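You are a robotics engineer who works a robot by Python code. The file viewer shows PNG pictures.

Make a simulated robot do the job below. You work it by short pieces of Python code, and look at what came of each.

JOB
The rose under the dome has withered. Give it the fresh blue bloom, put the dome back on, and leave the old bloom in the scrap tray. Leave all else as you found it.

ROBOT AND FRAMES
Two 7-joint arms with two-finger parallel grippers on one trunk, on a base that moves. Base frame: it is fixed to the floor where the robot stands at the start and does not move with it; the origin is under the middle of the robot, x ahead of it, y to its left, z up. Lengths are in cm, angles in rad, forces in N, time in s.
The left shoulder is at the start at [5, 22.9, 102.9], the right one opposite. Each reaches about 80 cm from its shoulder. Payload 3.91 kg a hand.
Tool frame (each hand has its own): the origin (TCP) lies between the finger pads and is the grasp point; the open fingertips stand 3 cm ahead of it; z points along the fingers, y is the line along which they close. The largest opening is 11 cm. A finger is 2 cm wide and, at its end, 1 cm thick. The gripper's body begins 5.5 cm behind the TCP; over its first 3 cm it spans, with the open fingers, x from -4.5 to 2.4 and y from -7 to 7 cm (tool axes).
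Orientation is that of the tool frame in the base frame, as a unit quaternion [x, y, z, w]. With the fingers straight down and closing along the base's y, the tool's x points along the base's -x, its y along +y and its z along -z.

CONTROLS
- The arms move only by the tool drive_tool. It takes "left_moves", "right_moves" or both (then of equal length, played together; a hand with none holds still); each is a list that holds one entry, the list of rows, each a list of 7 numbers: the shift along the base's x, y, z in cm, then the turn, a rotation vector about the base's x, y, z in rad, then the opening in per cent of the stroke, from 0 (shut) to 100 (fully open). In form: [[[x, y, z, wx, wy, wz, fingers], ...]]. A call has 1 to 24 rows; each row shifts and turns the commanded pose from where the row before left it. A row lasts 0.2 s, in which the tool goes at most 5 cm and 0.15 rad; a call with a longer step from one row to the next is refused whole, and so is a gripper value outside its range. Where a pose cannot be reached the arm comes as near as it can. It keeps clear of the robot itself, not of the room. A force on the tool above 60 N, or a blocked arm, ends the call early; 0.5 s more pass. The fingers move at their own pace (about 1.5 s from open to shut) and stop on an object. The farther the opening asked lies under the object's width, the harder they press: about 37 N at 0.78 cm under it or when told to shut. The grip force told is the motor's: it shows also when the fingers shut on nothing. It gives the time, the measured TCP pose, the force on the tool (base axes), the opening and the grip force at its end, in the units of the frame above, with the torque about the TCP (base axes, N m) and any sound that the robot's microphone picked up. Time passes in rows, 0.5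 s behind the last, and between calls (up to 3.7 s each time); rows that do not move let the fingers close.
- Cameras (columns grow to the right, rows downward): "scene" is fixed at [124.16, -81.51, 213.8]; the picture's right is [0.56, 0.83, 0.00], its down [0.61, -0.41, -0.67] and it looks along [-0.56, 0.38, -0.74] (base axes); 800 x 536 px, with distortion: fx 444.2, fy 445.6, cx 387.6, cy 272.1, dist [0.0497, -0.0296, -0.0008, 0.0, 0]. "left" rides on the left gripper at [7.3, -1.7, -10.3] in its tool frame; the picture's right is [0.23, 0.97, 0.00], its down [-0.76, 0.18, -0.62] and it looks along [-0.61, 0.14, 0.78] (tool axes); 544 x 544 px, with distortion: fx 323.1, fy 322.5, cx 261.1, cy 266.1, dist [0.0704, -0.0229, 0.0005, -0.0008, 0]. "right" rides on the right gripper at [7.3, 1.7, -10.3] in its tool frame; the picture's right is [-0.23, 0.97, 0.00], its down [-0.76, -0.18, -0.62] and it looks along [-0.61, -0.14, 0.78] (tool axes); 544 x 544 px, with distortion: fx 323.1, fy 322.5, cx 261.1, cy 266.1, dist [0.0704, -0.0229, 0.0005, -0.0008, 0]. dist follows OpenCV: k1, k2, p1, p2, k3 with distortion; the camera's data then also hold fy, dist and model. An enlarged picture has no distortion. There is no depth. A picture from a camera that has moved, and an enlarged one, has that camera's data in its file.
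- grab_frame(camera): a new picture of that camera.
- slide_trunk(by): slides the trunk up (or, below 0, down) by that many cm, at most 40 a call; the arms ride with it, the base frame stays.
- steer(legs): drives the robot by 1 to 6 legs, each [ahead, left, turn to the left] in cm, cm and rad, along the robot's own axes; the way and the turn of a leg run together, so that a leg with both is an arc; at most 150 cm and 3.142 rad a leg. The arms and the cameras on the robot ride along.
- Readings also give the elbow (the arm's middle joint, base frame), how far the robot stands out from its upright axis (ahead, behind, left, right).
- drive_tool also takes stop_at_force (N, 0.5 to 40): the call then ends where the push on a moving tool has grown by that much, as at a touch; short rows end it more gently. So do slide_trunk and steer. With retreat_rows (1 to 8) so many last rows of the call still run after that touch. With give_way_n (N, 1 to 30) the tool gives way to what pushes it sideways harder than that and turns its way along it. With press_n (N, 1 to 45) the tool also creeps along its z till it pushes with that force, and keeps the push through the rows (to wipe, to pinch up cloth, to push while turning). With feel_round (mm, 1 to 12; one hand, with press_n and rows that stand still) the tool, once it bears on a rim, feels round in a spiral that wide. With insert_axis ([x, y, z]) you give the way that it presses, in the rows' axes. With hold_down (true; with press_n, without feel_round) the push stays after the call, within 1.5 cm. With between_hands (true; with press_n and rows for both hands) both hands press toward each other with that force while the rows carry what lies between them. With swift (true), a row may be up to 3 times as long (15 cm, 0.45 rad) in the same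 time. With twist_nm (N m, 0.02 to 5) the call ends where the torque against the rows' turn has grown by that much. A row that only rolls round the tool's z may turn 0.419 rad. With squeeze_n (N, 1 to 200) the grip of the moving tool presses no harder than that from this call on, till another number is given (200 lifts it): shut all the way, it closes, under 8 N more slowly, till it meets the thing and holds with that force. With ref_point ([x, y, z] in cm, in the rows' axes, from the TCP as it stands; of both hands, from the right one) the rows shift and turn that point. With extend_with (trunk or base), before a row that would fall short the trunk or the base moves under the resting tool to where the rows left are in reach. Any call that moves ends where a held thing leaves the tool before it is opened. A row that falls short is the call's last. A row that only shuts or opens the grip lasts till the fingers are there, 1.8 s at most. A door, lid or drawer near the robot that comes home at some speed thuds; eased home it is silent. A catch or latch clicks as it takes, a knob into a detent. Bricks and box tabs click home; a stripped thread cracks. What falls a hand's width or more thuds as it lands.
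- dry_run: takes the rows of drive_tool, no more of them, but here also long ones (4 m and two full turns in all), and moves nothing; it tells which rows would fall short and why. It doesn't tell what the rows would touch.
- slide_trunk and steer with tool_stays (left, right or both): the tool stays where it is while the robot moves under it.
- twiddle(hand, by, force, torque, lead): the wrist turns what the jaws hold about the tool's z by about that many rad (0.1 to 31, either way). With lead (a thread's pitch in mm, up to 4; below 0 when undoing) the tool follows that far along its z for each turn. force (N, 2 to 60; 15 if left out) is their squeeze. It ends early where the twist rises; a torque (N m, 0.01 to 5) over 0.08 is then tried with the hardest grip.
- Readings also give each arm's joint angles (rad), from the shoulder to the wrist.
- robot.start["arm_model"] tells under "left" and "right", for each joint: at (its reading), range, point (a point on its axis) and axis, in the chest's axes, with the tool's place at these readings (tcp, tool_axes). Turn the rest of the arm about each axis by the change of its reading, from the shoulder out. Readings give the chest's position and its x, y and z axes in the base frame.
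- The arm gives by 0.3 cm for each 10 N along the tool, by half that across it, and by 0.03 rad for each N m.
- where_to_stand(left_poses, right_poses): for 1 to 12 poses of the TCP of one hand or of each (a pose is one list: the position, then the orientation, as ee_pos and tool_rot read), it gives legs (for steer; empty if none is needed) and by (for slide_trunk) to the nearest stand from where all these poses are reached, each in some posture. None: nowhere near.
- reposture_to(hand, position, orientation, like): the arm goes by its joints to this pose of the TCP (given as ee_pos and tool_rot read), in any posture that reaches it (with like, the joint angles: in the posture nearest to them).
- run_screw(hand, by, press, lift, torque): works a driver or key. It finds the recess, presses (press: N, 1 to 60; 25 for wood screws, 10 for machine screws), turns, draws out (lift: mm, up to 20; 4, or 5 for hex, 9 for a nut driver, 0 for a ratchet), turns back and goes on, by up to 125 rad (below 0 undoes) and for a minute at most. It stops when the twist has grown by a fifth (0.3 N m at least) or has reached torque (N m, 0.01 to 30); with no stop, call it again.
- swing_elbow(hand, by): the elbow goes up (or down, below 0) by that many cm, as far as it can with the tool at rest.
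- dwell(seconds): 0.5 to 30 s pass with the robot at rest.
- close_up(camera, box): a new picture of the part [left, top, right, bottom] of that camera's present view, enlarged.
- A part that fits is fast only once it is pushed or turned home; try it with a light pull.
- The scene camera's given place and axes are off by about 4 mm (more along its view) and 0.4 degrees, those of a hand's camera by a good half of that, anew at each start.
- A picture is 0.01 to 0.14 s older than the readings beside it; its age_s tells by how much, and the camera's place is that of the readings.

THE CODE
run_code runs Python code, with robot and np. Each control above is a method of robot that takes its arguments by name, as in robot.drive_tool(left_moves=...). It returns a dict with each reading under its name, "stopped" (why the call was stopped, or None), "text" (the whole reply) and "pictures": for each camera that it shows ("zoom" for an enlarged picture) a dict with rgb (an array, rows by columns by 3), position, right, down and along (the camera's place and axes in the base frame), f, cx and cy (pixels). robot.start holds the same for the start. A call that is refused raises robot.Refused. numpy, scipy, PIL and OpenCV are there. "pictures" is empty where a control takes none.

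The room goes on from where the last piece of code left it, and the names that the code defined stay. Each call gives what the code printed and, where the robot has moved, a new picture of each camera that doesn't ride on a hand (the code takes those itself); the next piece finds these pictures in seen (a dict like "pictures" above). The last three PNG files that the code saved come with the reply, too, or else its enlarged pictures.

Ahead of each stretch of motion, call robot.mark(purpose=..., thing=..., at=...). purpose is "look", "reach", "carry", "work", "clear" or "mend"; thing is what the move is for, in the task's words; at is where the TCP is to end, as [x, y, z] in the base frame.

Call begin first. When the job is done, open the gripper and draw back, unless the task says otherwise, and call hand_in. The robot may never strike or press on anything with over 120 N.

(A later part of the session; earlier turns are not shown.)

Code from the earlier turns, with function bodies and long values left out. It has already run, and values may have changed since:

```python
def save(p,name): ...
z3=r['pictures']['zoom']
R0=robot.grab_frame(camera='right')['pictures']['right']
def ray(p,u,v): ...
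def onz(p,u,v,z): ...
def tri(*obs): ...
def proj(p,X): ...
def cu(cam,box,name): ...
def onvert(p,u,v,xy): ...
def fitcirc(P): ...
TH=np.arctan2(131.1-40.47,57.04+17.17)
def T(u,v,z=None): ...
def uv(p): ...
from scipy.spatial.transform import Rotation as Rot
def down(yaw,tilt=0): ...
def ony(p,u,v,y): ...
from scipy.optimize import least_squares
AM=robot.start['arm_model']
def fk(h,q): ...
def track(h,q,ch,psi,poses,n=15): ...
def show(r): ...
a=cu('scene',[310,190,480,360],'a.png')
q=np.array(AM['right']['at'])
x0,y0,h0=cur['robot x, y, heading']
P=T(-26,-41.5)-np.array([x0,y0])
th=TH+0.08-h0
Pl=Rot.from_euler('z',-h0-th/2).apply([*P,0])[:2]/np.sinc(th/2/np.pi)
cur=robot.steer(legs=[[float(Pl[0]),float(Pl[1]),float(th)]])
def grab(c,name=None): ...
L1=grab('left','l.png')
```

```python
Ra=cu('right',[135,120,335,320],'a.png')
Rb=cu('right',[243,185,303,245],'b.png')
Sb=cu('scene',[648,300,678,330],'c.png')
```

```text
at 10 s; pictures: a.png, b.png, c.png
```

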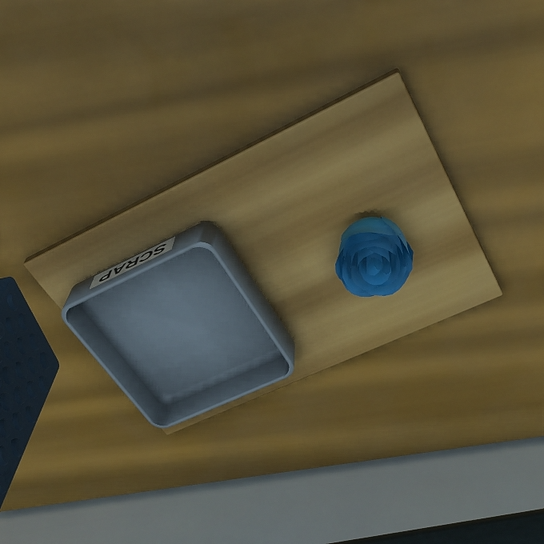

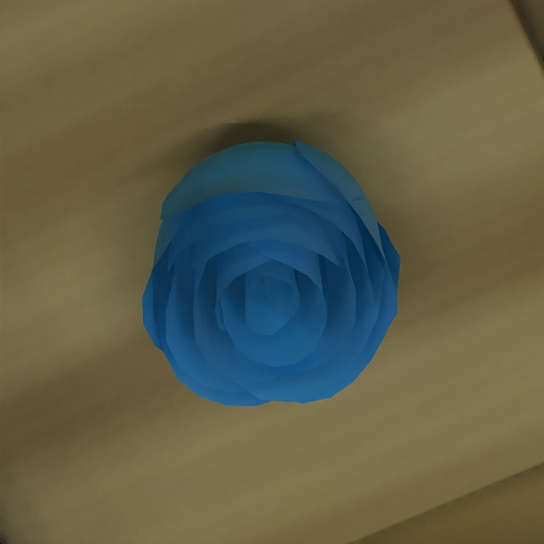

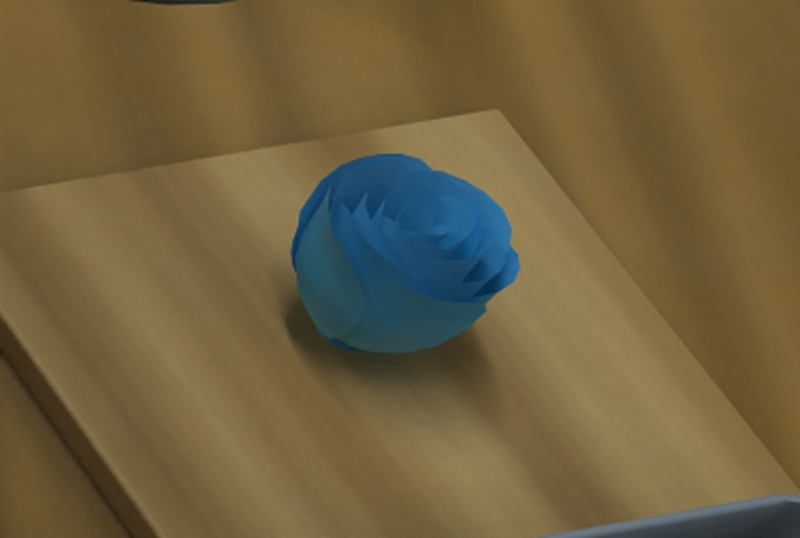

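```python
for n,o1,o2 in [('bb1',(z3,171,113),(Ra,398,72)),('bb2',(z3,372,79),(Ra,502,294)),('bb3',(z3,613,385),(Ra,169,434)),('bb4',(z3,394,428),(Ra,24,264)),
  ('t1',(z3,345,236),(Ra,209,243)),('t2',(z3,481,214),(Ra,293,373)),('t3',(z3,585,345),(Ra,160,428)),('t4',(z3,440,374),(Ra,62,312)),('blue top',(Sb,432,213),(Rb,272,305))]:
    X,e=tri(o1,o2);print(n,X,uv(X),e)
X=tri((Sb,432,213),(Rb,272,305))[0]
print('blue dia',257/Rb['f']*((X-Rb['position'])@Rb['along']))
print('corner by L1',onz(L1,308,66,74.18))
def pose(h,r=None):
    r=r or cur
    return np.array(r[h+'_ee_pos'],float),Rot.from_quat(r[h+'_tool_rot'])
def longrow(p0,R0,p1,R1,g): return [float(x) for x in (*(p1-p0),*(R1*R0.inv()).as_rotvec(),g)]
def dry(h,ps):
    p,R=pose(h);rows=[]
    for p1,R1 in ps:
        rows.append(longrow(p,R,np.array(p1),R1,100));p,R=np.array(p1),R1
    print(robot.dry_run(**{h+'_moves':[rows]})['text'])
Rl=down(TH-.4)
dry('left',[(T(9,-47,105),Rl),(T(9,-47,97.5),Rl),(T(9,-47,115),Rl),(T(20,-26,112),Rl)])
for tl in (.4,.5,.6):
    Rr=down(TH+.1,tl)
    dry('right',[(T(12,-70,112),down(TH,.2)),(T(8,-47,105),Rr),(T(8.4,-47,90),Rr),(T(8.4,-47,100),Rr),(T(42,-53.5,78.5),Rr),(T(39.2,-41,79),Rr),(T(8.4,-47,97),Rr),(T(8.4,-47,90),Rr)])
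```

```text
bb1 [88.595 56.304 74.472] [ 29.919 -37.702  74.472] [0.23, 0.23]
bb2 [94.898 71.908 73.96 ] [ 45.986 -32.692  73.96 ] [0.03, 0.03]
bb3 [119.166  61.047  75.061] [ 52.957 -58.349  75.061] [0.28, 0.28]
bb4 [112.998  45.811  75.276] [ 37.261 -63.231  75.276] [0.11, 0.11]
t1 [102.639  53.556  78.107] [ 36.691 -50.308  78.107] [0.11, 0.11]
t2 [106.844  63.35   77.957] [ 46.932 -47.357  77.957] [0.21, 0.21]
t3 [116.586  59.151  78.166] [ 49.855 -57.555  78.166] [0.23, 0.23]
t4 [112.551  49.145  78.191] [ 39.557 -60.772  78.191] [0.09, 0.09]
blue top [96.894 61.786 79.217] [ 39.419 -40.649  79.217] [0.13, 0.13]
blue dia 4.672414099245218
corner by L1 [39.68  56.742 74.18 ]
left hand would fall short: row 1, 2, 3, 4 (row 1: joint 2 at its end (1 is at the shoulder); short by 18.8 cm and 0.209 rad; another posture of the arm reaches the last pose; with extend_with the robot looks for a place from which the rows are in reach)
every row is in reach
every row is in reach
every row is in reach
at 10 s; pictures: scene
```

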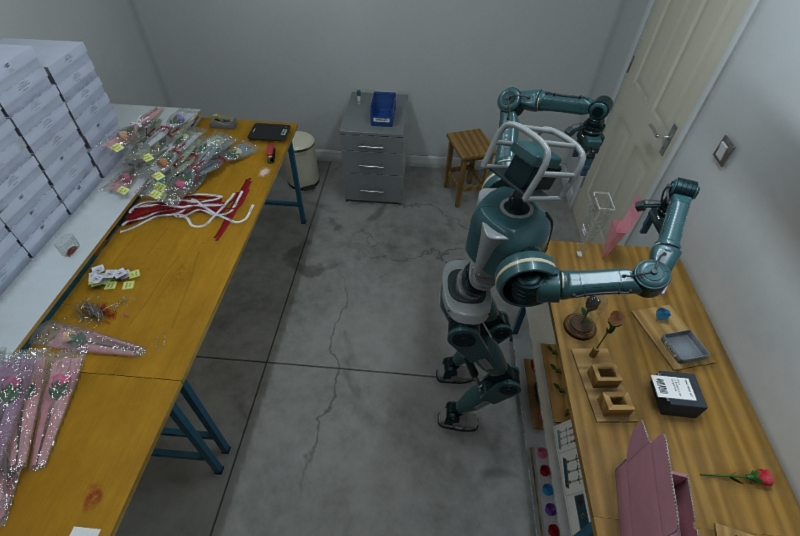

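```python
def chest(r=None):
    r=r or cur
    return np.array(r['chest position']),Rot.from_matrix(np.array(r['chest axes']).T)
print(cur['chest axes'])
def wfk(h,q):
    c,Rz=chest();p,R,pts=fk(h,q);return Rz.apply(p)+c,Rz*Rot.from_matrix(R),Rz.apply(pts)+c
def ik(h,P,Rw,q0,ez=None):
    lo,hi=np.array(AM[h]['range']).T;q0=np.clip(q0,lo+1e-3,hi-1e-3)
    def f(x):
        p,R,pts=wfk(h,x);return np.r_[p-P,30*(R*Rw.inv()).as_rotvec(),0.05*(x-q0),0 if ez is None else 0.2*(pts[3,2]-ez)]
    s=least_squares(f,q0,bounds=(lo,hi));return s.x,s.cost
qs=np.array(cur['left_joint angles'])
for ez in (120,128,135):
    q,c_=ik('left',T(9,-46,112),down(TH-.4),np.array([1.7,.5,-1.5,2.0,-1.7,1.7,-1.5]),ez);print(ez,q,c_)
    for s in np.linspace(0,1,7):
        p,R,pts=wfk('left',qs+s*(q-qs));print('   ',uv(p),R.apply([0,0,1]),uv(pts[3]))
    q,c_=ik('left',T(9,-46,112),down(TH-.4),np.array([1.7,.5,-1.5,2.0,1.44,-1.7,1.6]),ez);print(ez,q,c_)
    for s in np.linspace(0,1,7):
        p,R,pts=wfk('left',qs+s*(q-qs));print('   ',uv(p),R.apply([0,0,1]),uv(pts[3]))
for yaw,tl in [(-1.2,.5),(-1.3,.8),(-1.57,.8),(-1.57,1.0),(-1.3,1.1),(-1.57,1.3)]:
    Rl=down(TH+yaw,tl);print(yaw,tl)
    dry('left',[(T(9,-42,103),Rl),(T(9,-46,97.),Rl),(T(9,-46,114),Rl),(T(20,-26,112),Rl)])
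```

```text
[[0.5913, 0.8065, 0.0], [-0.8065, 0.5913, 0.0], [0.0, 0.0, 1.0]]
120 [ 1.68  -0.01  -1.202  1.546 -1.464  1.939 -1.999] 0.0011473797561802398
    [  1.28   -6.489 122.498] [-0.  0. -1.] [-25.067   6.616 135.335]
    [ 14.322   5.735 124.834] [ 0.479  0.604 -0.637] [-27.064  12.031 124.832]
    [ 22.244  10.014 129.87 ] [0.614 0.788 0.051] [-22.787  13.357 114.391]
    [ 25.086  -2.263 134.841] [0.722 0.358 0.592] [-13.698  10.344 107.852]
    [ 19.071 -26.11  133.889] [ 0.709 -0.491  0.507] [ -3.33    3.366 107.329]
    [  9.249 -43.732 121.635] [ 0.361 -0.856 -0.369] [  4.259  -6.611 112.322]
    [  9. -46. 112.] [ 0.  0. -1.] [  6.222 -18.156 120.001]
120 [ 1.68  -0.01  -1.202  1.545  1.678 -1.939  1.142] 0.001098762901182297
    [  1.28   -6.489 122.498] [-0.  0. -1.] [-25.067   6.616 135.335]
    [  1.561   0.085 118.819] [ 0.283 -0.104 -0.953] [-27.064  12.031 124.832]
    [  5.064  -0.371 112.801] [ 0.464 -0.258 -0.847] [-22.787  13.357 114.391]
    [ 10.615  -8.183 109.063] [ 0.481 -0.428 -0.765] [-13.698  10.344 107.852]
    [ 14.307 -20.942 109.268] [ 0.339 -0.512 -0.789] [ -3.33    3.366 107.329]
    [ 13.445 -34.73  111.301] [ 0.134 -0.385 -0.913] [  4.259  -6.61  112.322]
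    [  9. -46. 112.] [ 0.  0. -1.] [  6.222 -18.155 120.001]
128 [ 1.968  0.051 -1.522  1.546 -1.176  1.645 -2.076] 0.0013626659250364419
    [  1.28   -6.489 122.498] [-0.  0. -1.] [-25.067   6.616 135.335]
    [ 13.198   5.852 123.944] [ 0.461  0.565 -0.684] [-27.545  11.943 124.972]
    [ 22.243   9.85  127.823] [ 0.614  0.786 -0.07 ] [-22.952  13.39  115.03 ]
    [ 27.106  -2.844 134.274] [0.75  0.446 0.488] [-13.259  10.682 109.895]
    [ 20.991 -27.881 136.603] [ 0.767 -0.39   0.51 ] [ -2.81    4.132 111.601]
    [  8.914 -46.412 124.683] [ 0.424 -0.845 -0.326] [  3.825  -5.373 118.898]
    [  9. -46. 112.] [ 0.  0. -1.] [  4.027 -16.5   127.997]
128 [ 1.968  0.051 -1.522  1.545  1.966 -1.645  1.065] 0.0013074077200595747
    [  1.28   -6.489 122.498] [-0.  0. -1.] [-25.067   6.616 135.335]
    [  1.785  -0.581 119.229] [ 0.342 -0.114 -0.933] [-27.545  11.943 124.972]
    [  5.84   -2.109 114.265] [ 0.554 -0.281 -0.783] [-22.953  13.39  115.03 ]
    [ 11.409 -11.142 112.124] [ 0.565 -0.47  -0.678] [-13.259  10.682 109.896]
    [ 13.986 -24.595 113.199] [ 0.4   -0.565 -0.722] [ -2.81    4.132 111.601]
    [ 12.022 -37.605 113.978] [ 0.169 -0.424 -0.889] [  3.825  -5.372 118.898]
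    [  9. -46. 112.] [ 0.  0. -1.] [  4.027 -16.5   127.998]
135 [ 2.25   0.02  -1.836  1.546 -0.873  1.395 -2.228] 0.002700521844284705
    [  1.28   -6.489 122.498] [-0.  0. -1.] [-25.067   6.616 135.335]
    [ 12.233   5.72  122.897] [ 0.461  0.514 -0.723] [-27.862  12.001 124.67 ]
    [ 22.469   8.715 125.424] [ 0.638  0.749 -0.178] [-22.554  13.364 114.936]
    [ 29.036  -5.165 133.04 ] [0.791 0.482 0.376] [-11.999  10.417 111.326]
    [ 22.384 -31.349 138.1  ] [ 0.818 -0.318  0.479] [ -1.815   3.53  115.587]
    [  8.398 -49.993 126.351] [ 0.482 -0.82  -0.309] [  2.83   -6.297 125.196]
    [  9. -46. 112.] [ 0.  0. -1.] [ -0.055 -17.609 134.992]
135 [ 2.25   0.02  -1.836  1.545  2.269 -1.394  0.913] 0.0026309570266454326
    [  1.28   -6.489 122.498] [-0.  0. -1.] [-25.067   6.616 135.335]
    [  1.97   -1.319 119.476] [ 0.406 -0.139 -0.903] [-27.862  12.001 124.67 ]
    [  6.545  -4.28  115.589] [ 0.637 -0.333 -0.696] [-22.554  13.364 114.936]
    [ 11.731 -14.985 115.155] [ 0.614 -0.55  -0.566] [-11.999  10.417 111.326]
    [ 12.601 -29.31  116.797] [ 0.409 -0.649 -0.642] [ -1.815   3.53  115.587]
    [  9.655 -41.19  115.802] [ 0.166 -0.475 -0.864] [  2.83   -6.297 125.196]
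    [  9. -46. 112.] [ 0.  0. -1.] [ -0.055 -17.608 134.992]
-1.2 0.5
left hand would fall short: row 1, 2, 3, 4 (row 1: joint 1, 2 at its end (1 is at the shoulder); short by 4.8 cm and 0.14 rad; another posture of the arm reaches the last pose; with extend_with the robot looks for a place from which the rows are in reach)
-1.3 0.8
left hand would fall short: row 2, 3 (row 2: joint 1, 2 at its end (1 is at the shoulder); short by 7.3 cm and 0.0 rad; another posture of the arm reaches the last pose; with extend_with the robot looks for a place from which the rows are in reach)
-1.57 0.8
left hand would fall short: row 1, 2, 3 (row 1: joint 1, 2 at its end (1 is at the shoulder); short by 0.6 cm and 0.017 rad; another posture of the arm reaches the last pose; with extend_with the robot looks for a place from which the rows are in reach)
-1.57 1.0
left hand would fall short: row 2, 3 (row 2: joint 1, 2 at its end (1 is at the shoulder); short by 6.6 cm and 0.0 rad; another posture of the arm reaches the last pose; with extend_with the robot looks for a place from which the rows are in reach)
-1.3 1.1
left hand would fall short: row 2, 3 (row 2: joint 1, 2 at its end (1 is at the shoulder); short by 6.0 cm and 0.0 rad; another posture of the arm reaches the last pose; with extend_with the robot looks for a place from which the rows are in reach)
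-1.57 1.3
left hand would fall short: row 1, 2, 3, 4 (row 1: joint 1, 5 at its end (1 is at the shoulder); short by 5.4 cm and 0.262 rad; another posture of the arm reaches the last pose; with extend_with the robot looks for a place from which the rows are in reach)
at 10 s; pictures: scene
```

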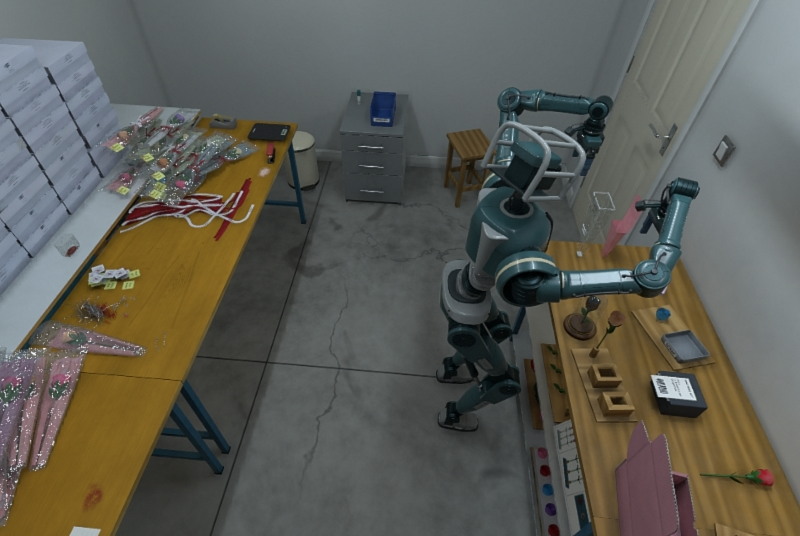

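```python
from scipy.interpolate import PchipInterpolator
from scipy.spatial.transform import Slerp
def plan(h,wps,R1=None,g0=None,g1=None,n=None,vmax=3.5,rfrac=1.0):
    p0,R0=pose(h);R1=R0 if R1 is None else R1
    P=np.array([p0]+[np.array(w,float) for w in wps])
    for _ in range(3):   # round the corners
        if len(P)>2:
            Q=[P[0]]
            for i in range(1,len(P)-1):
                for j in (i-1,i+1):
                    d=P[j]-P[i];l=np.linalg.norm(d);Q.append(P[i]+d*min(.25,4/max(l,1e-6)))
            P=np.array(Q+[P[-1]])
    s=np.r_[0,np.cumsum(np.linalg.norm(np.diff(P,axis=0),axis=1)+1e-9)]
    w=(R1*R0.inv()).as_rotvec()
    if n is None: n=int(min(24,max(3,np.ceil(1.5*s[-1]/vmax),np.ceil(1.5*np.linalg.norm(w)/0.12/rfrac))))
    t=np.linspace(0,1,n+1);sm=lambda t:3*t**2-2*t**3;e=sm(t);er=sm(np.clip(t/rfrac,0,1))
    X=np.stack([np.interp(e*s[-1],s,P[:,k]) for k in range(3)],1)
    if g0 is None: g0=G[h]
    if g1 is None: g1=g0
    rows=[[float(x) for x in (*(X[i+1]-X[i]),*(w*(er[i+1]-er[i])),g0+(g1-g0)*er[i+1])] for i in range(n)]
    return rows
G={'left':100,'right':100}
def go(left=None,right=None,**kw):
    global cur
    if left is not None: kw['left_moves']=[left]
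    if right is not None: kw['right_moves']=[right]
    cur=robot.drive_tool(**kw)
    if left is not None: G['left']=left[-1][6]
    if right is not None: G['right']=right[-1][6]
    show(cur);return cur
Rr=down(TH+.1,.48)
robot.mark(purpose='reach',thing='old bloom',at=[float(x) for x in T(20,-68,111)])
go(right=plan('right',[T(20,-68,111)],Rr,g1=70))
Rl=down(TH-.4);Pl=T(8.9,-47.3,116)
q,c_=ik('left',Pl,Rl,np.array([2,.05,-1.5,1.55,1.97,-1.65,1.07]),132);print(q,c_)
qs=np.array(cur['left_joint angles'])
for s in np.linspace(0,1,9):
    p,R,pts=wfk('left',qs+s*(q-qs));print('   ',uv(p),[round((p+R.apply([0,y,3]))[2],1) for y in (-6.5,6.5)],uv(pts[3]))
R2=grab('right','r.png')
```

```text
stopped None t 13.0
left pos [ 46.37  53.93 122.49] uv [  1.332  -6.535 122.49 ] F [ 0.1 -0.5  0.1] M [ 0.01 -0.01 -0.02] w 10.98 gf 0.1 
   elbow uv [-25.008   6.549 135.44 ] q [ 0.052  2.218  0.452  1.929  2.361 -1.731  0.562] rot [-0.453  0.891  0.     0.001]
right pos [105.73  29.25 111.03] uv [ 19.843 -68.099 111.03 ] F [-0.6  0.4  0.3] M [ 0.01 -0.01 -0.03] w 7.6 gf 0.1 
   elbow uv [ -7.966 -90.96  119.61 ] q [ 1.843  1.194 -1.48   2.025 -1.67   1.492 -2.351] rot [-0.459  0.856  0.114  0.209]
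base [53.97, 8.9, 0.939] chest [54.05, 9.3, 115.89] [-28.334 -40.752 115.89 ]
["right joints allow a turn about the tool's z of: [5.236, -0.524]", 'stops so far: 1']
[ 2.118  0.    -1.578  1.432  2.114 -1.636  0.995] 7.884066683471132e-05
    [  1.279  -6.472 122.509] [np.float64(119.5), np.float64(119.5)] [-25.067   6.596 135.34 ]
    [  1.35   -1.397 120.954] [np.float64(120.1), np.float64(116.1)] [-27.762  11.013 127.507]
    [  3.539  -0.324 117.702] [np.float64(118.8), np.float64(111.6)] [-26.014  13.224 119.287]
    [  7.718  -3.903 115.164] [np.float64(117.8), np.float64(108.4)] [-20.278  13.014 113.032]
    [ 12.025 -11.644 114.85 ] [np.float64(118.1), np.float64(107.9)] [-12.194  10.358 110.488]
    [ 14.247 -21.99  116.391] [np.float64(119.4), np.float64(109.5)] [ -4.069   5.44  112.266]
    [ 13.487 -32.727 117.963] [np.float64(119.8), np.float64(111.5)] [  1.838  -1.352 117.68 ]
    [ 10.899 -41.654 117.846] [np.float64(117.5), np.float64(112.6)] [  3.989  -9.457 124.997]
    [  8.9 -47.3 116. ] [np.float64(113.0), np.float64(113.0)] [  1.988 -18.193 131.999]
at 13 s; pictures: scene, r.png
```

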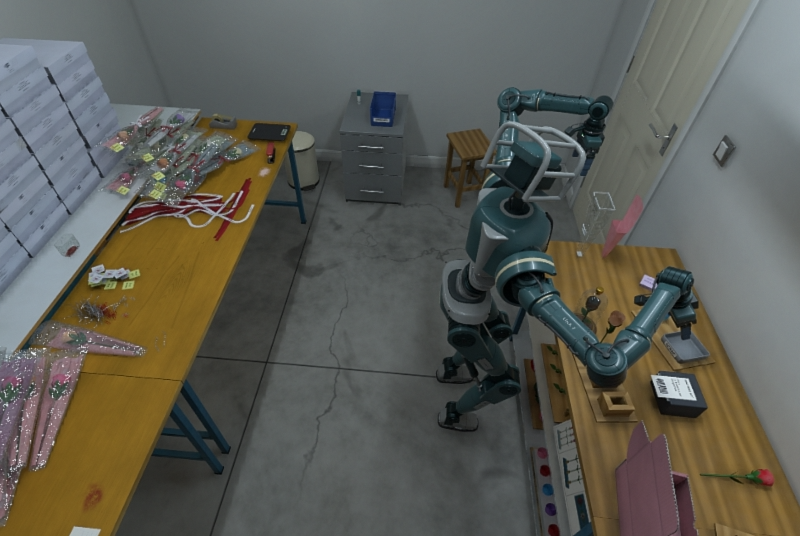

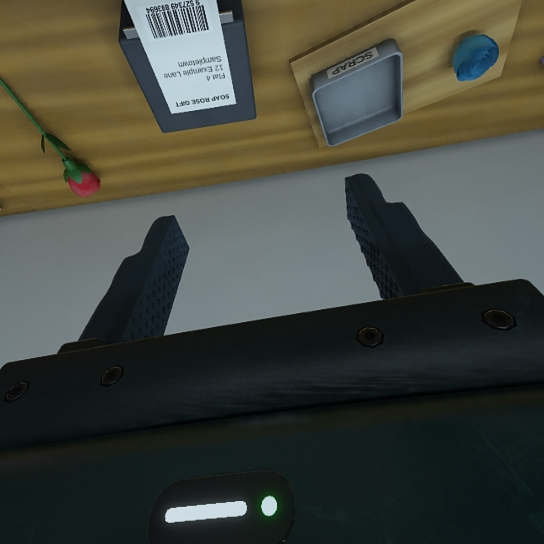

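```python
R2b=cu('right',[440,20,515,95],'a.png');R2a=cu('right',[280,0,540,260],'b.png')
b=robot.close_up(camera='scene',box=[560,180,660,270])['pictures']['zoom']
vs=[tri((b,339,171),(L1,163,224)),tri((b,431,176),(L1,157,267)),tri((b,393,78),(L1,249,286)),tri((b,305,73),(L1,262,243))]
for X,e in vs: print(uv(X),e)
assert max(X[2] for X,e in vs)<105.5
Pl=T(8.9,-47.3,118)
q,c_=ik('left',Pl,Rl,q,134);print(q,c_)
robot.mark(purpose='reach',thing='dome',at=[float(x) for x in T(8.9,-47.3,97.5)])
cur=robot.reposture_to(hand='left',position=[float(x) for x in Pl],orientation=[float(x) for x in Rl.as_quat()],like=[float(x) for x in q]);show(cur)
L2=grab('left','l.png')
```

```text
[ 13.412 -13.332 104.19 ] [0.05, 0.05]
[ 19.077 -13.405 104.334] [0.11, 0.11]
[ 19.384  -2.713 103.859] [0.14, 0.14]
[ 13.385  -2.894 103.779] [0.19, 0.19]
[ 2.199 -0.009 -1.623  1.387  2.198 -1.632  0.946] 2.510348642548268e-05
Traceback (most recent call last):
  File "code16", line 9, in <module>
    cur=robot.reposture_to(hand='left',position=[float(x) for x in Pl],orientation=[float(x) for x in Rl.as_quat()],like=[float(x) for x in q]);show(cur)
Refused: it found no way there; nothing moved
at 13 s; pictures: scene, a.png, b.png
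```

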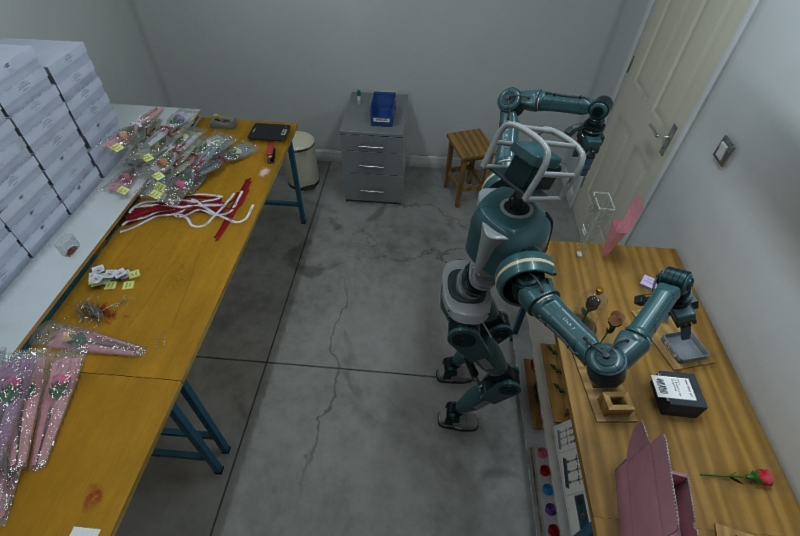

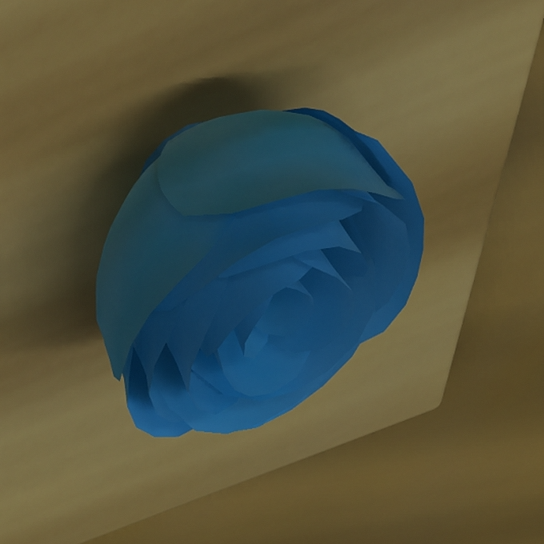

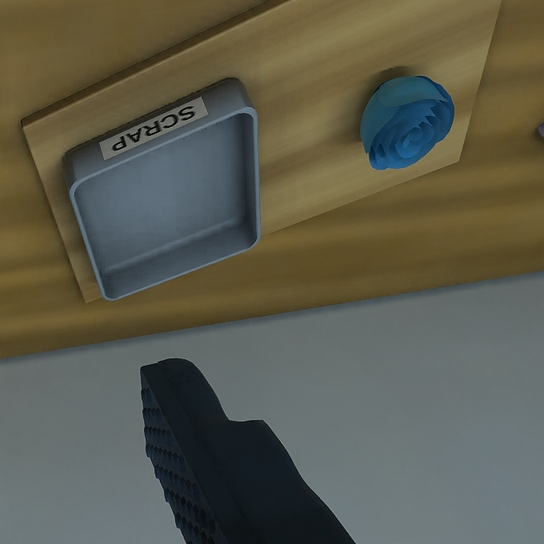

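```python
qs=np.array(cur['left_joint angles']);p0=wfk('left',qs)[0]
cands=[]
for (u,v,z) in [(9,-47,116),(9,-42,116),(9,-36,117),(9,-30,118)]:
  for yaw,tl in [(-.4,0),(-.8,.25)]:
    for ez in (126,132,138):
        Rl=down(TH+yaw,tl);Pl=T(u,v,z)
        q,c_=ik('left',Pl,Rl,np.array([2,.2,-1.5,1.55,1.97,-1.65,1.07]),ez)
        dev=0;zmin=999;fm=999
        for s in np.linspace(0,1,21):
            p,R,pts=wfk('left',qs+s*(q-qs));dev=max(dev,np.linalg.norm(p-(p0+s*(Pl-p0))));zmin=min(zmin,p[2]);fm=min(fm,*[(p+R.apply([0,y,3]))[2] for y in (-6.5,6.5)])
        cands.append((Pl,Rl,q));print(len(cands)-1,(u,v,z,yaw,ez),q,round(dev,1),round(zmin,1),round(fm,1))
```

```text
0 (9, -47, 116, -0.4, 126) [ 1.887 -0.021 -1.306  1.439  1.862 -1.856  1.09 ] 20.9 112.4 105.7
1 (9, -47, 116, -0.4, 132) [ 2.118  0.009 -1.58   1.439  2.114 -1.636  0.991] 18.7 114.7 107.8
2 (9, -47, 116, -0.4, 138) [ 2.389 -0.038 -1.903  1.438  2.441 -1.42   0.807] 16.1 116.0 109.7
3 (9, -47, 116, -0.8, 126) [ 1.885  0.103 -1.297  1.665  1.744 -1.654  0.768] 20.0 113.0 106.5
4 (9, -47, 116, -0.8, 132) [ 2.116  0.138 -1.544  1.665  1.958 -1.424  0.702] 18.1 115.2 108.5
5 (9, -47, 116, -0.8, 138) [ 2.38   0.108 -1.827  1.665  2.236 -1.189  0.561] 15.7 116.0 110.5
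6 (9, -42, 116, -0.4, 126) [ 1.887  0.14  -1.314  1.585  1.902 -1.853  1.08 ] 18.6 112.8 106.3
7 (9, -42, 116, -0.4, 132) [ 2.12   0.168 -1.588  1.585  2.114 -1.636  0.978] 16.7 114.7 108.0
8 (9, -42, 116, -0.4, 138) [ 2.385  0.122 -1.899  1.585  2.386 -1.422  0.805] 14.4 116.0 109.6
9 (9, -42, 116, -0.8, 126) [ 1.892  0.265 -1.304  1.791  1.79  -1.646  0.737] 17.8 113.4 107.1
10 (9, -42, 116, -0.8, 132) [ 2.133  0.297 -1.566  1.791  1.979 -1.417  0.663] 16.0 115.3 108.8
11 (9, -42, 116, -0.8, 138) [ 2.402  0.26  -1.86   1.791  2.226 -1.185  0.522] 13.9 116.0 110.4
12 (9, -36, 117, -0.4, 126) [ 1.896  0.319 -1.297  1.702  1.944 -1.886  1.033] 16.5 113.5 107.1
13 (9, -36, 117, -0.4, 132) [ 2.143  0.349 -1.593  1.702  2.128 -1.669  0.922] 14.9 115.0 108.4
14 (9, -36, 117, -0.4, 138) [ 2.416  0.3   -1.921  1.702  2.361 -1.457  0.753] 12.9 116.4 109.5
15 (9, -36, 117, -0.8, 126) [ 1.912  0.453 -1.292  1.888  1.854 -1.665  0.66 ] 15.7 114.2 108.1
16 (9, -36, 117, -0.8, 132) [ 2.176  0.483 -1.594  1.888  2.027 -1.436  0.572] 14.2 115.8 109.4
17 (9, -36, 117, -0.8, 138) [ 2.465  0.434 -1.923  1.888  2.254 -1.208  0.421] 12.2 117.0 110.6
18 (9, -30, 118, -0.4, 126) [ 1.918  0.496 -1.295  1.779  1.985 -1.919  0.947] 14.8 114.1 108.0
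19 (9, -30, 118, -0.4, 132) [ 2.192  0.522 -1.632  1.779  2.15  -1.701  0.826] 13.4 115.2 108.8
20 (9, -30, 118, -0.4, 138) [ 2.482  0.458 -1.994  1.779  2.36  -1.49   0.654] 11.7 116.2 109.5
21 (9, -30, 118, -0.8, 126) [ 1.95   0.641 -1.306  1.945  1.922 -1.681  0.543] 14.0 115.0 109.1
22 (9, -30, 118, -0.8, 132) [ 2.256  0.662 -1.668  1.945  2.087 -1.453  0.438] 12.6 116.1 109.9
23 (9, -30, 118, -0.8, 138) [ 2.573  0.585 -2.046  1.945  2.306 -1.229  0.272] 10.9 117.1 110.7
at 13 s; pictures: none, as the robot has not moved
```

```python
for i in (13,16,22):
    Pl,Rl,q=cands[i]
    try:
        cur=robot.reposture_to(hand='left',position=[float(x) for x in Pl],orientation=[float(x) for x in Rl.as_quat()],like=[float(x) for x in q]);print('ok',i);show(cur);break
    except robot.Refused as e: print(i,e)
L2=grab('left','l.png')
```

```text
13 it found no way there; nothing moved
16 it found no way there; nothing moved
22 it found no way there; nothing moved
at 13 s; pictures: scene, l.png
```

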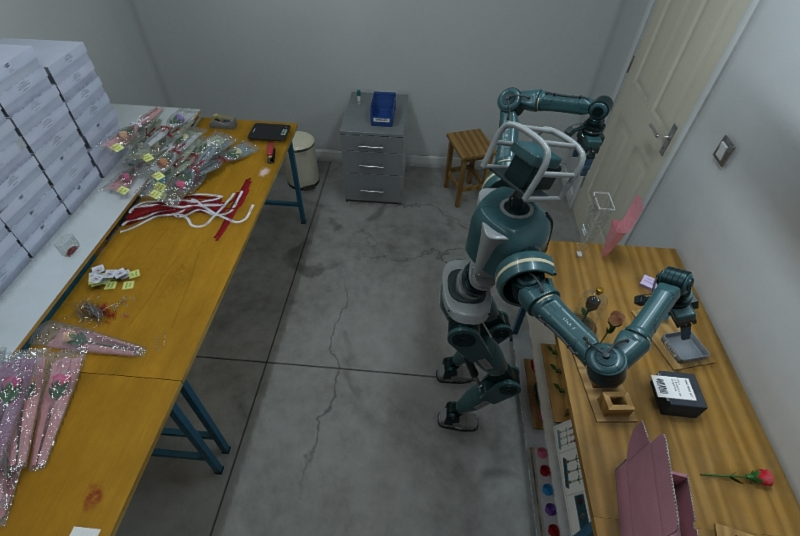

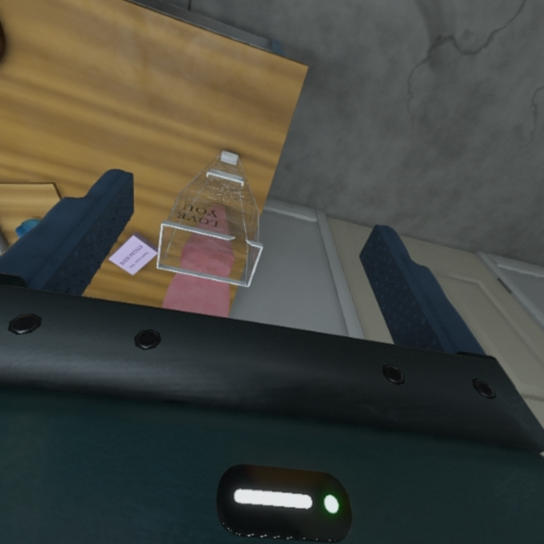

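```python
def boxd(p):
    p=uv(p);lo=np.array([13,-13.5,74]);hi=np.array([33,-2.5,104.5]);return np.linalg.norm(np.maximum(0,np.maximum(lo-p,p-hi)))
cands=[]
for (u,v,z) in [(9,-40,122),(9,-40,127),(2,-38,117),(2,-38,122),(0,-28,122)]:
  for yaw,tl in [(-.4,0),(-.8,.25)]:
    for ez in (132,140):
        Rl=down(TH+yaw,tl);Pl=T(u,v,z)
        q,c_=ik('left',Pl,Rl,np.array([2,.2,-1.5,1.55,1.97,-1.65,1.07]),ez)
        dev=0;zmin=999;fm=999;tm=0
        for s in np.linspace(0,1,21):
            p,R,pts=wfk('left',qs+s*(q-qs));dev=max(dev,np.linalg.norm(p-(p0+s*(Pl-p0))));zmin=min(zmin,p[2]);fm=min(fm,*[boxd(p+R.apply([0,y,3])) for y in (-6.5,6.5)]);tm=max(tm,np.arccos(-R.apply([0,0,1])[2]))
        cands.append((Pl,Rl,q));print(len(cands)-1,(u,v,z,yaw,ez),q,round(c_,3),round(dev,1),round(zmin,1),round(fm,1),round(tm,2))
```

```text
0 (9, -40, 122, -0.4, 132) [ 2.111  0.19  -1.416  1.492  2.099 -1.841  0.965] 0.0 17.9 116.3 6.2 0.81
1 (9, -40, 122, -0.4, 140) [ 2.486  0.157 -1.902  1.492  2.477 -1.552  0.712] 0.001 14.8 118.0 8.1 0.97
2 (9, -40, 122, -0.8, 132) [ 2.126  0.324 -1.401  1.696  2.006 -1.615  0.618] 0.0 16.9 117.1 6.8 0.79
3 (9, -40, 122, -0.8, 140) [ 2.515  0.301 -1.866  1.696  2.363 -1.301  0.397] 0.001 14.0 118.9 8.7 0.95
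4 (9, -40, 127, -0.4, 132) [ 2.115  0.126 -1.273  1.339  2.062 -2.007  0.953] 0.004 19.7 117.5 7.4 0.82
5 (9, -40, 127, -0.4, 140) [ 2.477  0.139 -1.797  1.338  2.457 -1.72   0.708] 0.001 16.6 118.8 8.8 0.97
6 (9, -40, 127, -0.8, 132) [ 2.107  0.259 -1.238  1.551  1.978 -1.795  0.604] 0.0 18.7 118.3 8.0 0.79
7 (9, -40, 127, -0.8, 140) [ 2.503  0.287 -1.756  1.551  2.363 -1.468  0.381] 0.001 15.6 119.8 9.7 0.95
8 (2, -38, 117, -0.4, 132) [ 2.13   0.325 -1.457  1.887  2.168 -1.667  1.169] 0.0 13.6 116.2 8.7 0.76
9 (2, -38, 117, -0.4, 140) [ 2.512  0.294 -1.855  1.887  2.445 -1.386  0.916] 0.001 11.4 117.0 10.1 0.9
10 (2, -38, 117, -0.8, 132) [ 2.155  0.447 -1.436  2.061  2.036 -1.474  0.824] 0.001 13.1 116.7 8.0 0.73
11 (2, -38, 117, -0.8, 140) [ 2.566  0.419 -1.851  2.061  2.316 -1.156  0.599] 0.002 10.9 117.0 9.9 0.89
12 (2, -38, 122, -0.4, 132) [ 2.115  0.287 -1.306  1.765  2.186 -1.837  1.181] 0.0 15.0 117.7 9.9 0.76
13 (2, -38, 122, -0.4, 140) [ 2.508  0.303 -1.749  1.765  2.466 -1.552  0.914] 0.001 12.7 119.3 11.2 0.89
14 (2, -38, 122, -0.8, 132) [ 2.136  0.409 -1.282  1.937  2.074 -1.642  0.811] 0.0 14.3 118.2 9.6 0.74
15 (2, -38, 122, -0.8, 140) [ 2.565  0.432 -1.747  1.937  2.367 -1.319  0.567] 0.001 12.0 119.9 11.3 0.89
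16 (0, -28, 122, -0.4, 132) [ 2.222  0.635 -1.39   1.988  2.304 -1.83   1.05 ] 0.001 11.0 118.3 13.0 0.65
17 (0, -28, 122, -0.4, 140) [ 2.719  0.591 -1.964  1.988  2.531 -1.55   0.733] 0.002 9.4 119.2 12.9 0.79
18 (0, -28, 122, -0.8, 132) [ 2.32   0.783 -1.44   2.124  2.245 -1.602  0.608] 0.001 10.3 119.1 12.4 0.66
19 (0, -28, 122, -0.8, 140) [ 2.909  0.69  -2.111  2.124  2.532 -1.286  0.273] 0.004 8.5 119.9 12.8 0.83
at 13 s; pictures: none, as the robot has not moved
```

```python
done=False
for i in (9,8,11,13,17,16,18):
    Pl,Rl,q=cands[i]
    try:
        cur=robot.reposture_to(hand='left',position=[float(x) for x in Pl],orientation=[float(x) for x in Rl.as_quat()],like=[float(x) for x in q]);print('ok',i);show(cur);done=True;break
    except robot.Refused as e: print(i,e)
if done: L2=grab('left','l.png')
```

```text
9 it found no way there; nothing moved
8 it found no way there; nothing moved
11 it found no way there; nothing moved
13 it found no way there; nothing moved
17 it found no way there; nothing moved
16 it found no way there; nothing moved
18 it found no way there; nothing moved
at 13 s; pictures: scene
```

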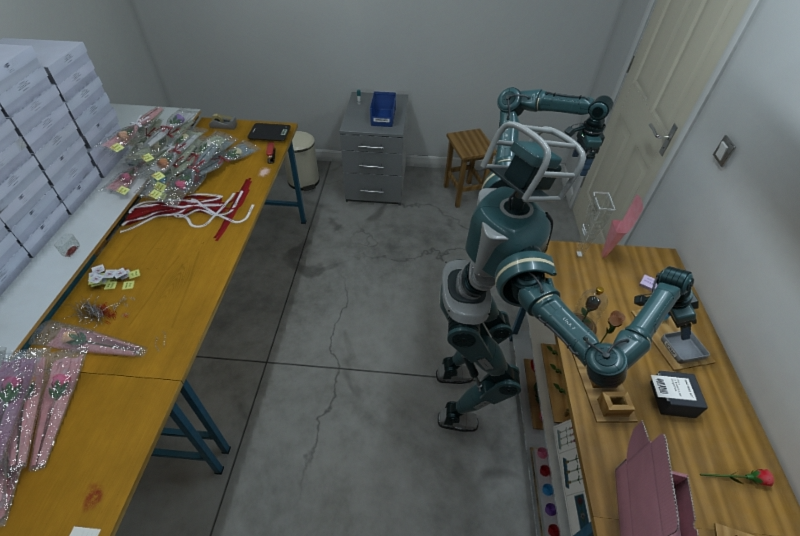

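```python
done=False
for (u,v,z,yaw,tl) in [(9,-46,116,-.4,0),(8,-40,117,-.4,0)]:
    Pl=T(u,v,z);Rl=down(TH+yaw,tl)
    try:
        cur=robot.reposture_to(hand='left',position=[float(x) for x in Pl],orientation=[float(x) for x in Rl.as_quat()]);print('ok',u,v,z);show(cur);done=True;break
    except robot.Refused as e: print(u,v,z,e)
if done: L2=grab('left','l.png')
```

```text
9 -46 116 it found no way there; nothing moved
8 -40 117 it found no way there; nothing moved
at 13 s; pictures: scene
```

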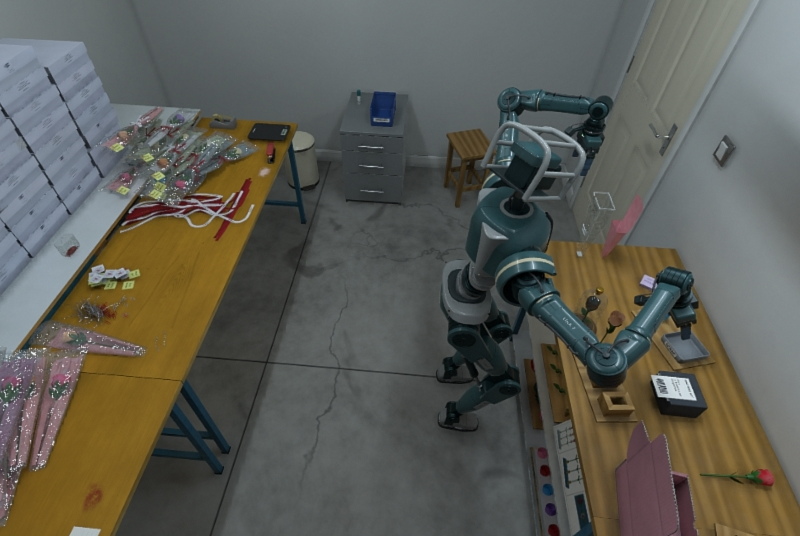

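```python
try:
    cur=robot.reposture_to(hand='left',position=cur['left_ee_pos'],orientation=cur['left_tool_rot'],like=cur['left_joint angles']);show(cur)
except robot.Refused as e: print(e)
```

```text
stopped None t 13.4
left pos [ 46.37  53.92 122.49] uv [  1.324  -6.542 122.49 ] F [ 1.2 -0.2  1. ] M [ 0.   -0.02  0.04] w 10.98 gf 0.1 
   elbow uv [-25.008   6.549 135.44 ] q [ 0.052  2.218  0.452  1.929  2.361 -1.731  0.562] rot [-0.453  0.891  0.     0.001]
right pos [105.72  29.26 111.02] uv [ 19.844 -68.084 111.02 ] F [ 0.7 -1.  -0.8] M [0.05 0.03 0.  ] w 7.6 gf 0.0 
   elbow uv [ -7.966 -90.96  119.61 ] q [ 1.843  1.194 -1.48   2.025 -1.67   1.492 -2.351] rot [-0.459  0.856  0.114  0.209]
base [53.97, 8.9, 0.939] chest [54.05, 9.3, 115.89] [-28.334 -40.752 115.89 ]
['stops so far: 1']
at 13 s; pictures: scene
```

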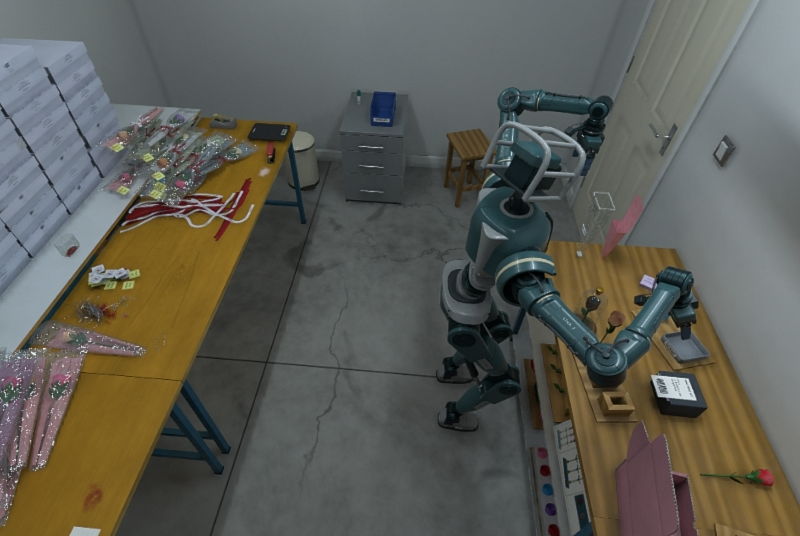

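```python
qs=np.array(cur['left_joint angles']);p0,R0_,_=wfk('left',qs)
def pathstat(q,n=9):
    p1,R1_,_=wfk('left',q);w=(R1_*R0_.inv()).as_rotvec();dev=0;zmin=999;fm=999;tm=0;td=0
    for s in np.linspace(0,1,n):
        p,R,pts=wfk('left',qs+s*(q-qs));dev=max(dev,np.linalg.norm(p-(p0+s*(p1-p0))));zmin=min(zmin,p[2]);fm=min(fm,*[boxd(p+R.apply([0,y,3])) for y in (-6.5,6.5)]);tm=max(tm,np.arccos(min(1,-R.apply([0,0,1])[2])))
        td=max(td,(R*(Rot.from_rotvec(w*s)*R0_).inv()).magnitude())
    return np.array([dev,zmin,fm,tm,td])
cands=[]
for (u,v,z) in [(0,-30,108),(-3,-20,108),(-3,-20,114),(-3,-10,112),(-5,-10,118)]:
  for yaw,tl in [(-.4,0),(-1.0,.5)]:
    for ez in (110,116,122):
        Rl=down(TH+yaw,tl);Pl=T(u,v,z)
        q,c_=ik('left',Pl,Rl,np.array([1.4,.8,-1.0,2,1.97,-1.65,1.07]),ez)
        cands.append((Pl,Rl,q));print(len(cands)-1,(u,v,z,yaw,ez),q,round(c_,3),pathstat(q))
```

```text
0 (0, -30, 108, -0.4, 110) [ 1.454  0.49  -1.025  2.263  1.815 -2.007  1.346] 0.281 [ 12.405 107.42   10.703   0.427   0.553]
1 (0, -30, 108, -0.4, 116) [ 1.543  0.527 -1.109  2.26   1.848 -1.928  1.324] 0.0 [ 12.069 108.     10.505   0.442   0.566]
2 (0, -30, 108, -0.4, 122) [ 1.786  0.6   -1.351  2.26   1.928 -1.715  1.252] 0.001 [ 11.146 108.     10.303   0.498   0.601]
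3 (0, -30, 108, -1.0, 110) [ 1.263  0.746 -0.81   2.513  1.585 -1.674  0.613] 0.15 [ 11.983 107.431   6.107   0.493   0.37 ]
4 (0, -30, 108, -1.0, 116) [ 1.533  0.88  -1.092  2.513  1.651 -1.44   0.602] 0.15 [ 11.509 108.184   5.68    0.501   0.406]
5 (0, -30, 108, -1.0, 122) [ 1.872  0.945 -1.443  2.513  1.72  -1.219  0.576] 0.151 [ 11.045 108.184   5.753   0.571   0.457]
6 (-3, -20, 108, -0.4, 110) [ 1.385  0.903 -0.858  2.456  1.956 -2.007  1.144] 0.247 [  8.632 107.873  13.489   0.288   0.404]
7 (-3, -20, 108, -0.4, 116) [ 1.521  0.957 -1.003  2.453  1.975 -1.92   1.106] 0.0 [  8.519 108.     13.488   0.301   0.418]
8 (-3, -20, 108, -0.4, 122) [ 1.911  1.037 -1.423  2.453  2.025 -1.709  1.007] 0.001 [  8.243 108.     13.379   0.365   0.463]
9 (-3, -20, 108, -1.0, 110) [ 0.89   1.204 -0.321  2.513  1.888 -1.624  0.183] 3.586 [  6.915 109.008   8.293   0.482   0.194]
10 (-3, -20, 108, -1.0, 116) [ 1.408  1.402 -0.911  2.513  1.961 -1.397  0.1  ] 3.586 [  7.566 109.008   8.098   0.482   0.251]
11 (-3, -20, 108, -1.0, 122) [ 2.772  1.386 -2.343  2.513  2.052 -1.19  -0.   ] 3.585 [  9.391 109.007   7.772   0.608   0.427]
12 (-3, -20, 114, -0.4, 110) [ 1.65   0.9   -0.922  2.344  2.145 -2.007  1.141] 1.625 [  8.296 113.285  14.612   0.372   0.46 ]
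13 (-3, -20, 114, -0.4, 116) [ 1.67   0.898 -0.937  2.338  2.152 -2.007  1.14 ] 0.206 [  8.311 113.455  14.657   0.376   0.465]
14 (-3, -20, 114, -0.4, 122) [ 1.848  0.957 -1.134  2.335  2.174 -1.908  1.068] 0.001 [  8.234 113.881  14.527   0.399   0.482]
15 (-3, -20, 114, -1.0, 110) [ 1.094  1.02  -0.222  2.506  2.016 -1.838  0.406] 0.002 [  6.522 113.839  11.595   0.5     0.241]
16 (-3, -20, 114, -1.0, 116) [ 1.412  1.302 -0.633  2.506  2.087 -1.559  0.26 ] 0.002 [  6.545 114.     11.638   0.5     0.258]
17 (-3, -20, 114, -1.0, 122) [ 2.642  1.393 -1.941  2.506  2.184 -1.327  0.112] 0.005 [  8.51  114.001  11.353   0.615   0.417]
18 (-3, -10, 112, -0.4, 110) [ 1.556  1.341 -0.911  2.35   2.054 -2.007  0.665] 1.043 [  7.131 111.734  14.108   0.195   0.292]
19 (-3, -10, 112, -0.4, 116) [ 1.609  1.339 -0.963  2.344  2.061 -2.007  0.666] 0.041 [  7.257 111.948  14.182   0.204   0.302]
20 (-3, -10, 112, -0.4, 122) [ 2.487  1.365 -1.907  2.343  2.101 -1.842  0.567] 0.003 [  8.623 111.768  14.068   0.343   0.42 ]
21 (-3, -10, 112, -1.0, 110) [ 2.966  1.807 -2.248  2.396  2.078 -1.725 -0.179] 0.008 [ 11.863 111.825  10.901   0.536   0.407]
22 (-3, -10, 112, -1.0, 116) [ 1.734  1.768 -1.148  2.396  2.163 -1.504 -0.314] 0.004 [  6.716 112.     10.9     0.5     0.202]
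23 (-3, -10, 112, -1.0, 122) [ 1.068  1.925 -0.605  2.396  2.27  -1.313 -0.459] 0.005 [  3.605 112.     10.9     0.5     0.09 ]
24 (-5, -10, 118, -0.4, 110) [ 2.341  1.338 -1.532  2.27   2.266 -2.007  0.648] 3.232 [  7.875 116.282  17.618   0.354   0.413]
25 (-5, -10, 118, -0.4, 116) [ 2.384  1.33  -1.575  2.264  2.271 -2.007  0.645] 0.956 [  7.938 116.384  17.626   0.362   0.422]
26 (-5, -10, 118, -0.4, 122) [ 2.424  1.321 -1.615  2.257  2.277 -2.007  0.641] 0.027 [  7.993 116.433  17.637   0.369   0.43 ]
27 (-5, -10, 118, -1.0, 110) [ 2.967  1.686 -2.055  2.315  2.275 -1.783 -0.11 ] 0.353 [  9.936 116.971  15.574   0.582   0.401]
28 (-5, -10, 118, -1.0, 116) [ 2.052  1.667 -1.189  2.311  2.303 -1.71  -0.168] 0.004 [  6.816 117.962  16.007   0.508   0.261]
29 (-5, -10, 118, -1.0, 122) [ 1.07   1.898 -0.359  2.311  2.415 -1.503 -0.376] 0.005 [  2.686 118.     16.007   0.5     0.085]
at 13 s; pictures: none, as the robot has not moved
```

```python
done=False
for i in (2,1,14,8,7,16,19):
    Pl,Rl,q=cands[i]
    try:
        cur=robot.reposture_to(hand='left',position=[float(x) for x in Pl],orientation=[float(x) for x in Rl.as_quat()],like=[float(x) for x in q]);print('ok',i);show(cur);done=True;break
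    except robot.Refused as e: print(i,e)
if done: L2=grab('left','l.png')
```

```text
ok 2
stopped None t 17.3
left pos [ 63.58  38.02 108.06] uv [ -0.075 -29.93  108.06 ] F [-0.8  0.6 -0.3] M [0.   0.01 0.02] w 10.98 gf 0.0 
   elbow uv [  0.863  -0.328 121.38 ] q [ 1.765  0.602 -1.33   2.264  1.922 -1.728  1.257] rot [-0.24   0.971 -0.002  0.001]
right pos [105.72  29.26 111.03] uv [ 19.844 -68.084 111.03 ] F [ 0.  -0.4 -0.1] M [0.05 0.06 0.  ] w 7.6 gf 0.1 
   elbow uv [ -7.966 -90.96  119.61 ] q [ 1.843  1.194 -1.48   2.026 -1.67   1.492 -2.351] rot [-0.459  0.856  0.114  0.209]
base [53.97, 8.9, 0.939] chest [54.05, 9.3, 115.91] [-28.334 -40.752 115.91 ]
['stops so far: 1']
at 17 s; pictures: scene, l.png
```

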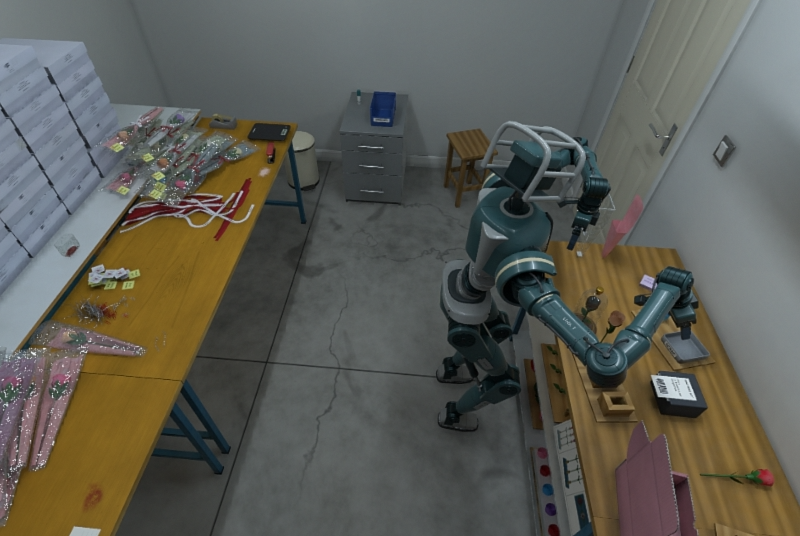

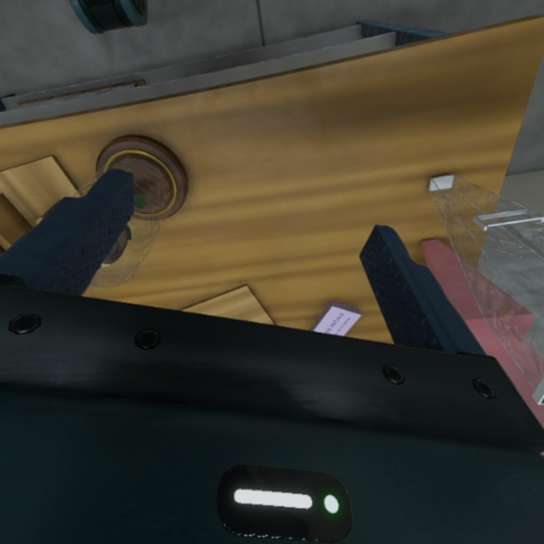

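```python
L2a=cu('left',[80,120,210,250],'a.png')
Rl=down(TH-.4)
dry('left',[(T(8.9,-47.3,104),Rl),(T(8.9,-47.3,97.5),Rl),(T(8.9,-47.3,115),Rl),(T(14,-27,114),Rl)])
robot.mark(purpose='reach',thing='dome',at=[float(x) for x in T(8.9,-47.3,97.5)])
go(left=plan('left',[T(8.9,-47.3,107.5),T(8.9,-47.3,103)],Rl,g1=55))
L3=grab('left','l.png')
u_,v_=proj(L3,T(8.9,-47.3,88));L3a=cu('left',[int(u_-100),int(v_-100),int(u_+100),int(v_+100)],'b.png')
```

```text
every row is in reach
stopped None t 20.0
left pos [ 82.84  33.91 103.07] uv [  8.947 -47.436 103.07 ] F [-0.1 -0.1 -0.7] M [-0.02  0.03  0.02] w 5.95 gf 0.1 
   elbow uv [  6.133 -17.545 119.81 ] q [ 1.71   0.012 -1.515  1.604  1.712 -1.627  1.147] rot [-0.241  0.971  0.002 -0.002]
right pos [105.73  29.26 111.04] uv [ 19.851 -68.092 111.04 ] F [-0.6 -0.3  1.4] M [ 0.01 -0.01  0.  ] w 7.6 gf 0.0 
   elbow uv [ -7.948 -90.919 119.43 ] q [ 1.847  1.192 -1.478  2.023 -1.667  1.496 -2.351] rot [-0.459  0.856  0.114  0.21 ]
base [53.97, 8.9, 0.939] chest [54.14, 9.31, 115.68] [-28.269 -40.815 115.68 ]
["left joints allow a turn about the tool's z of: [4.014, -1.92]", 'stops so far: 1']
at 20 s; pictures: scene, a.png, l.png, b.png
```

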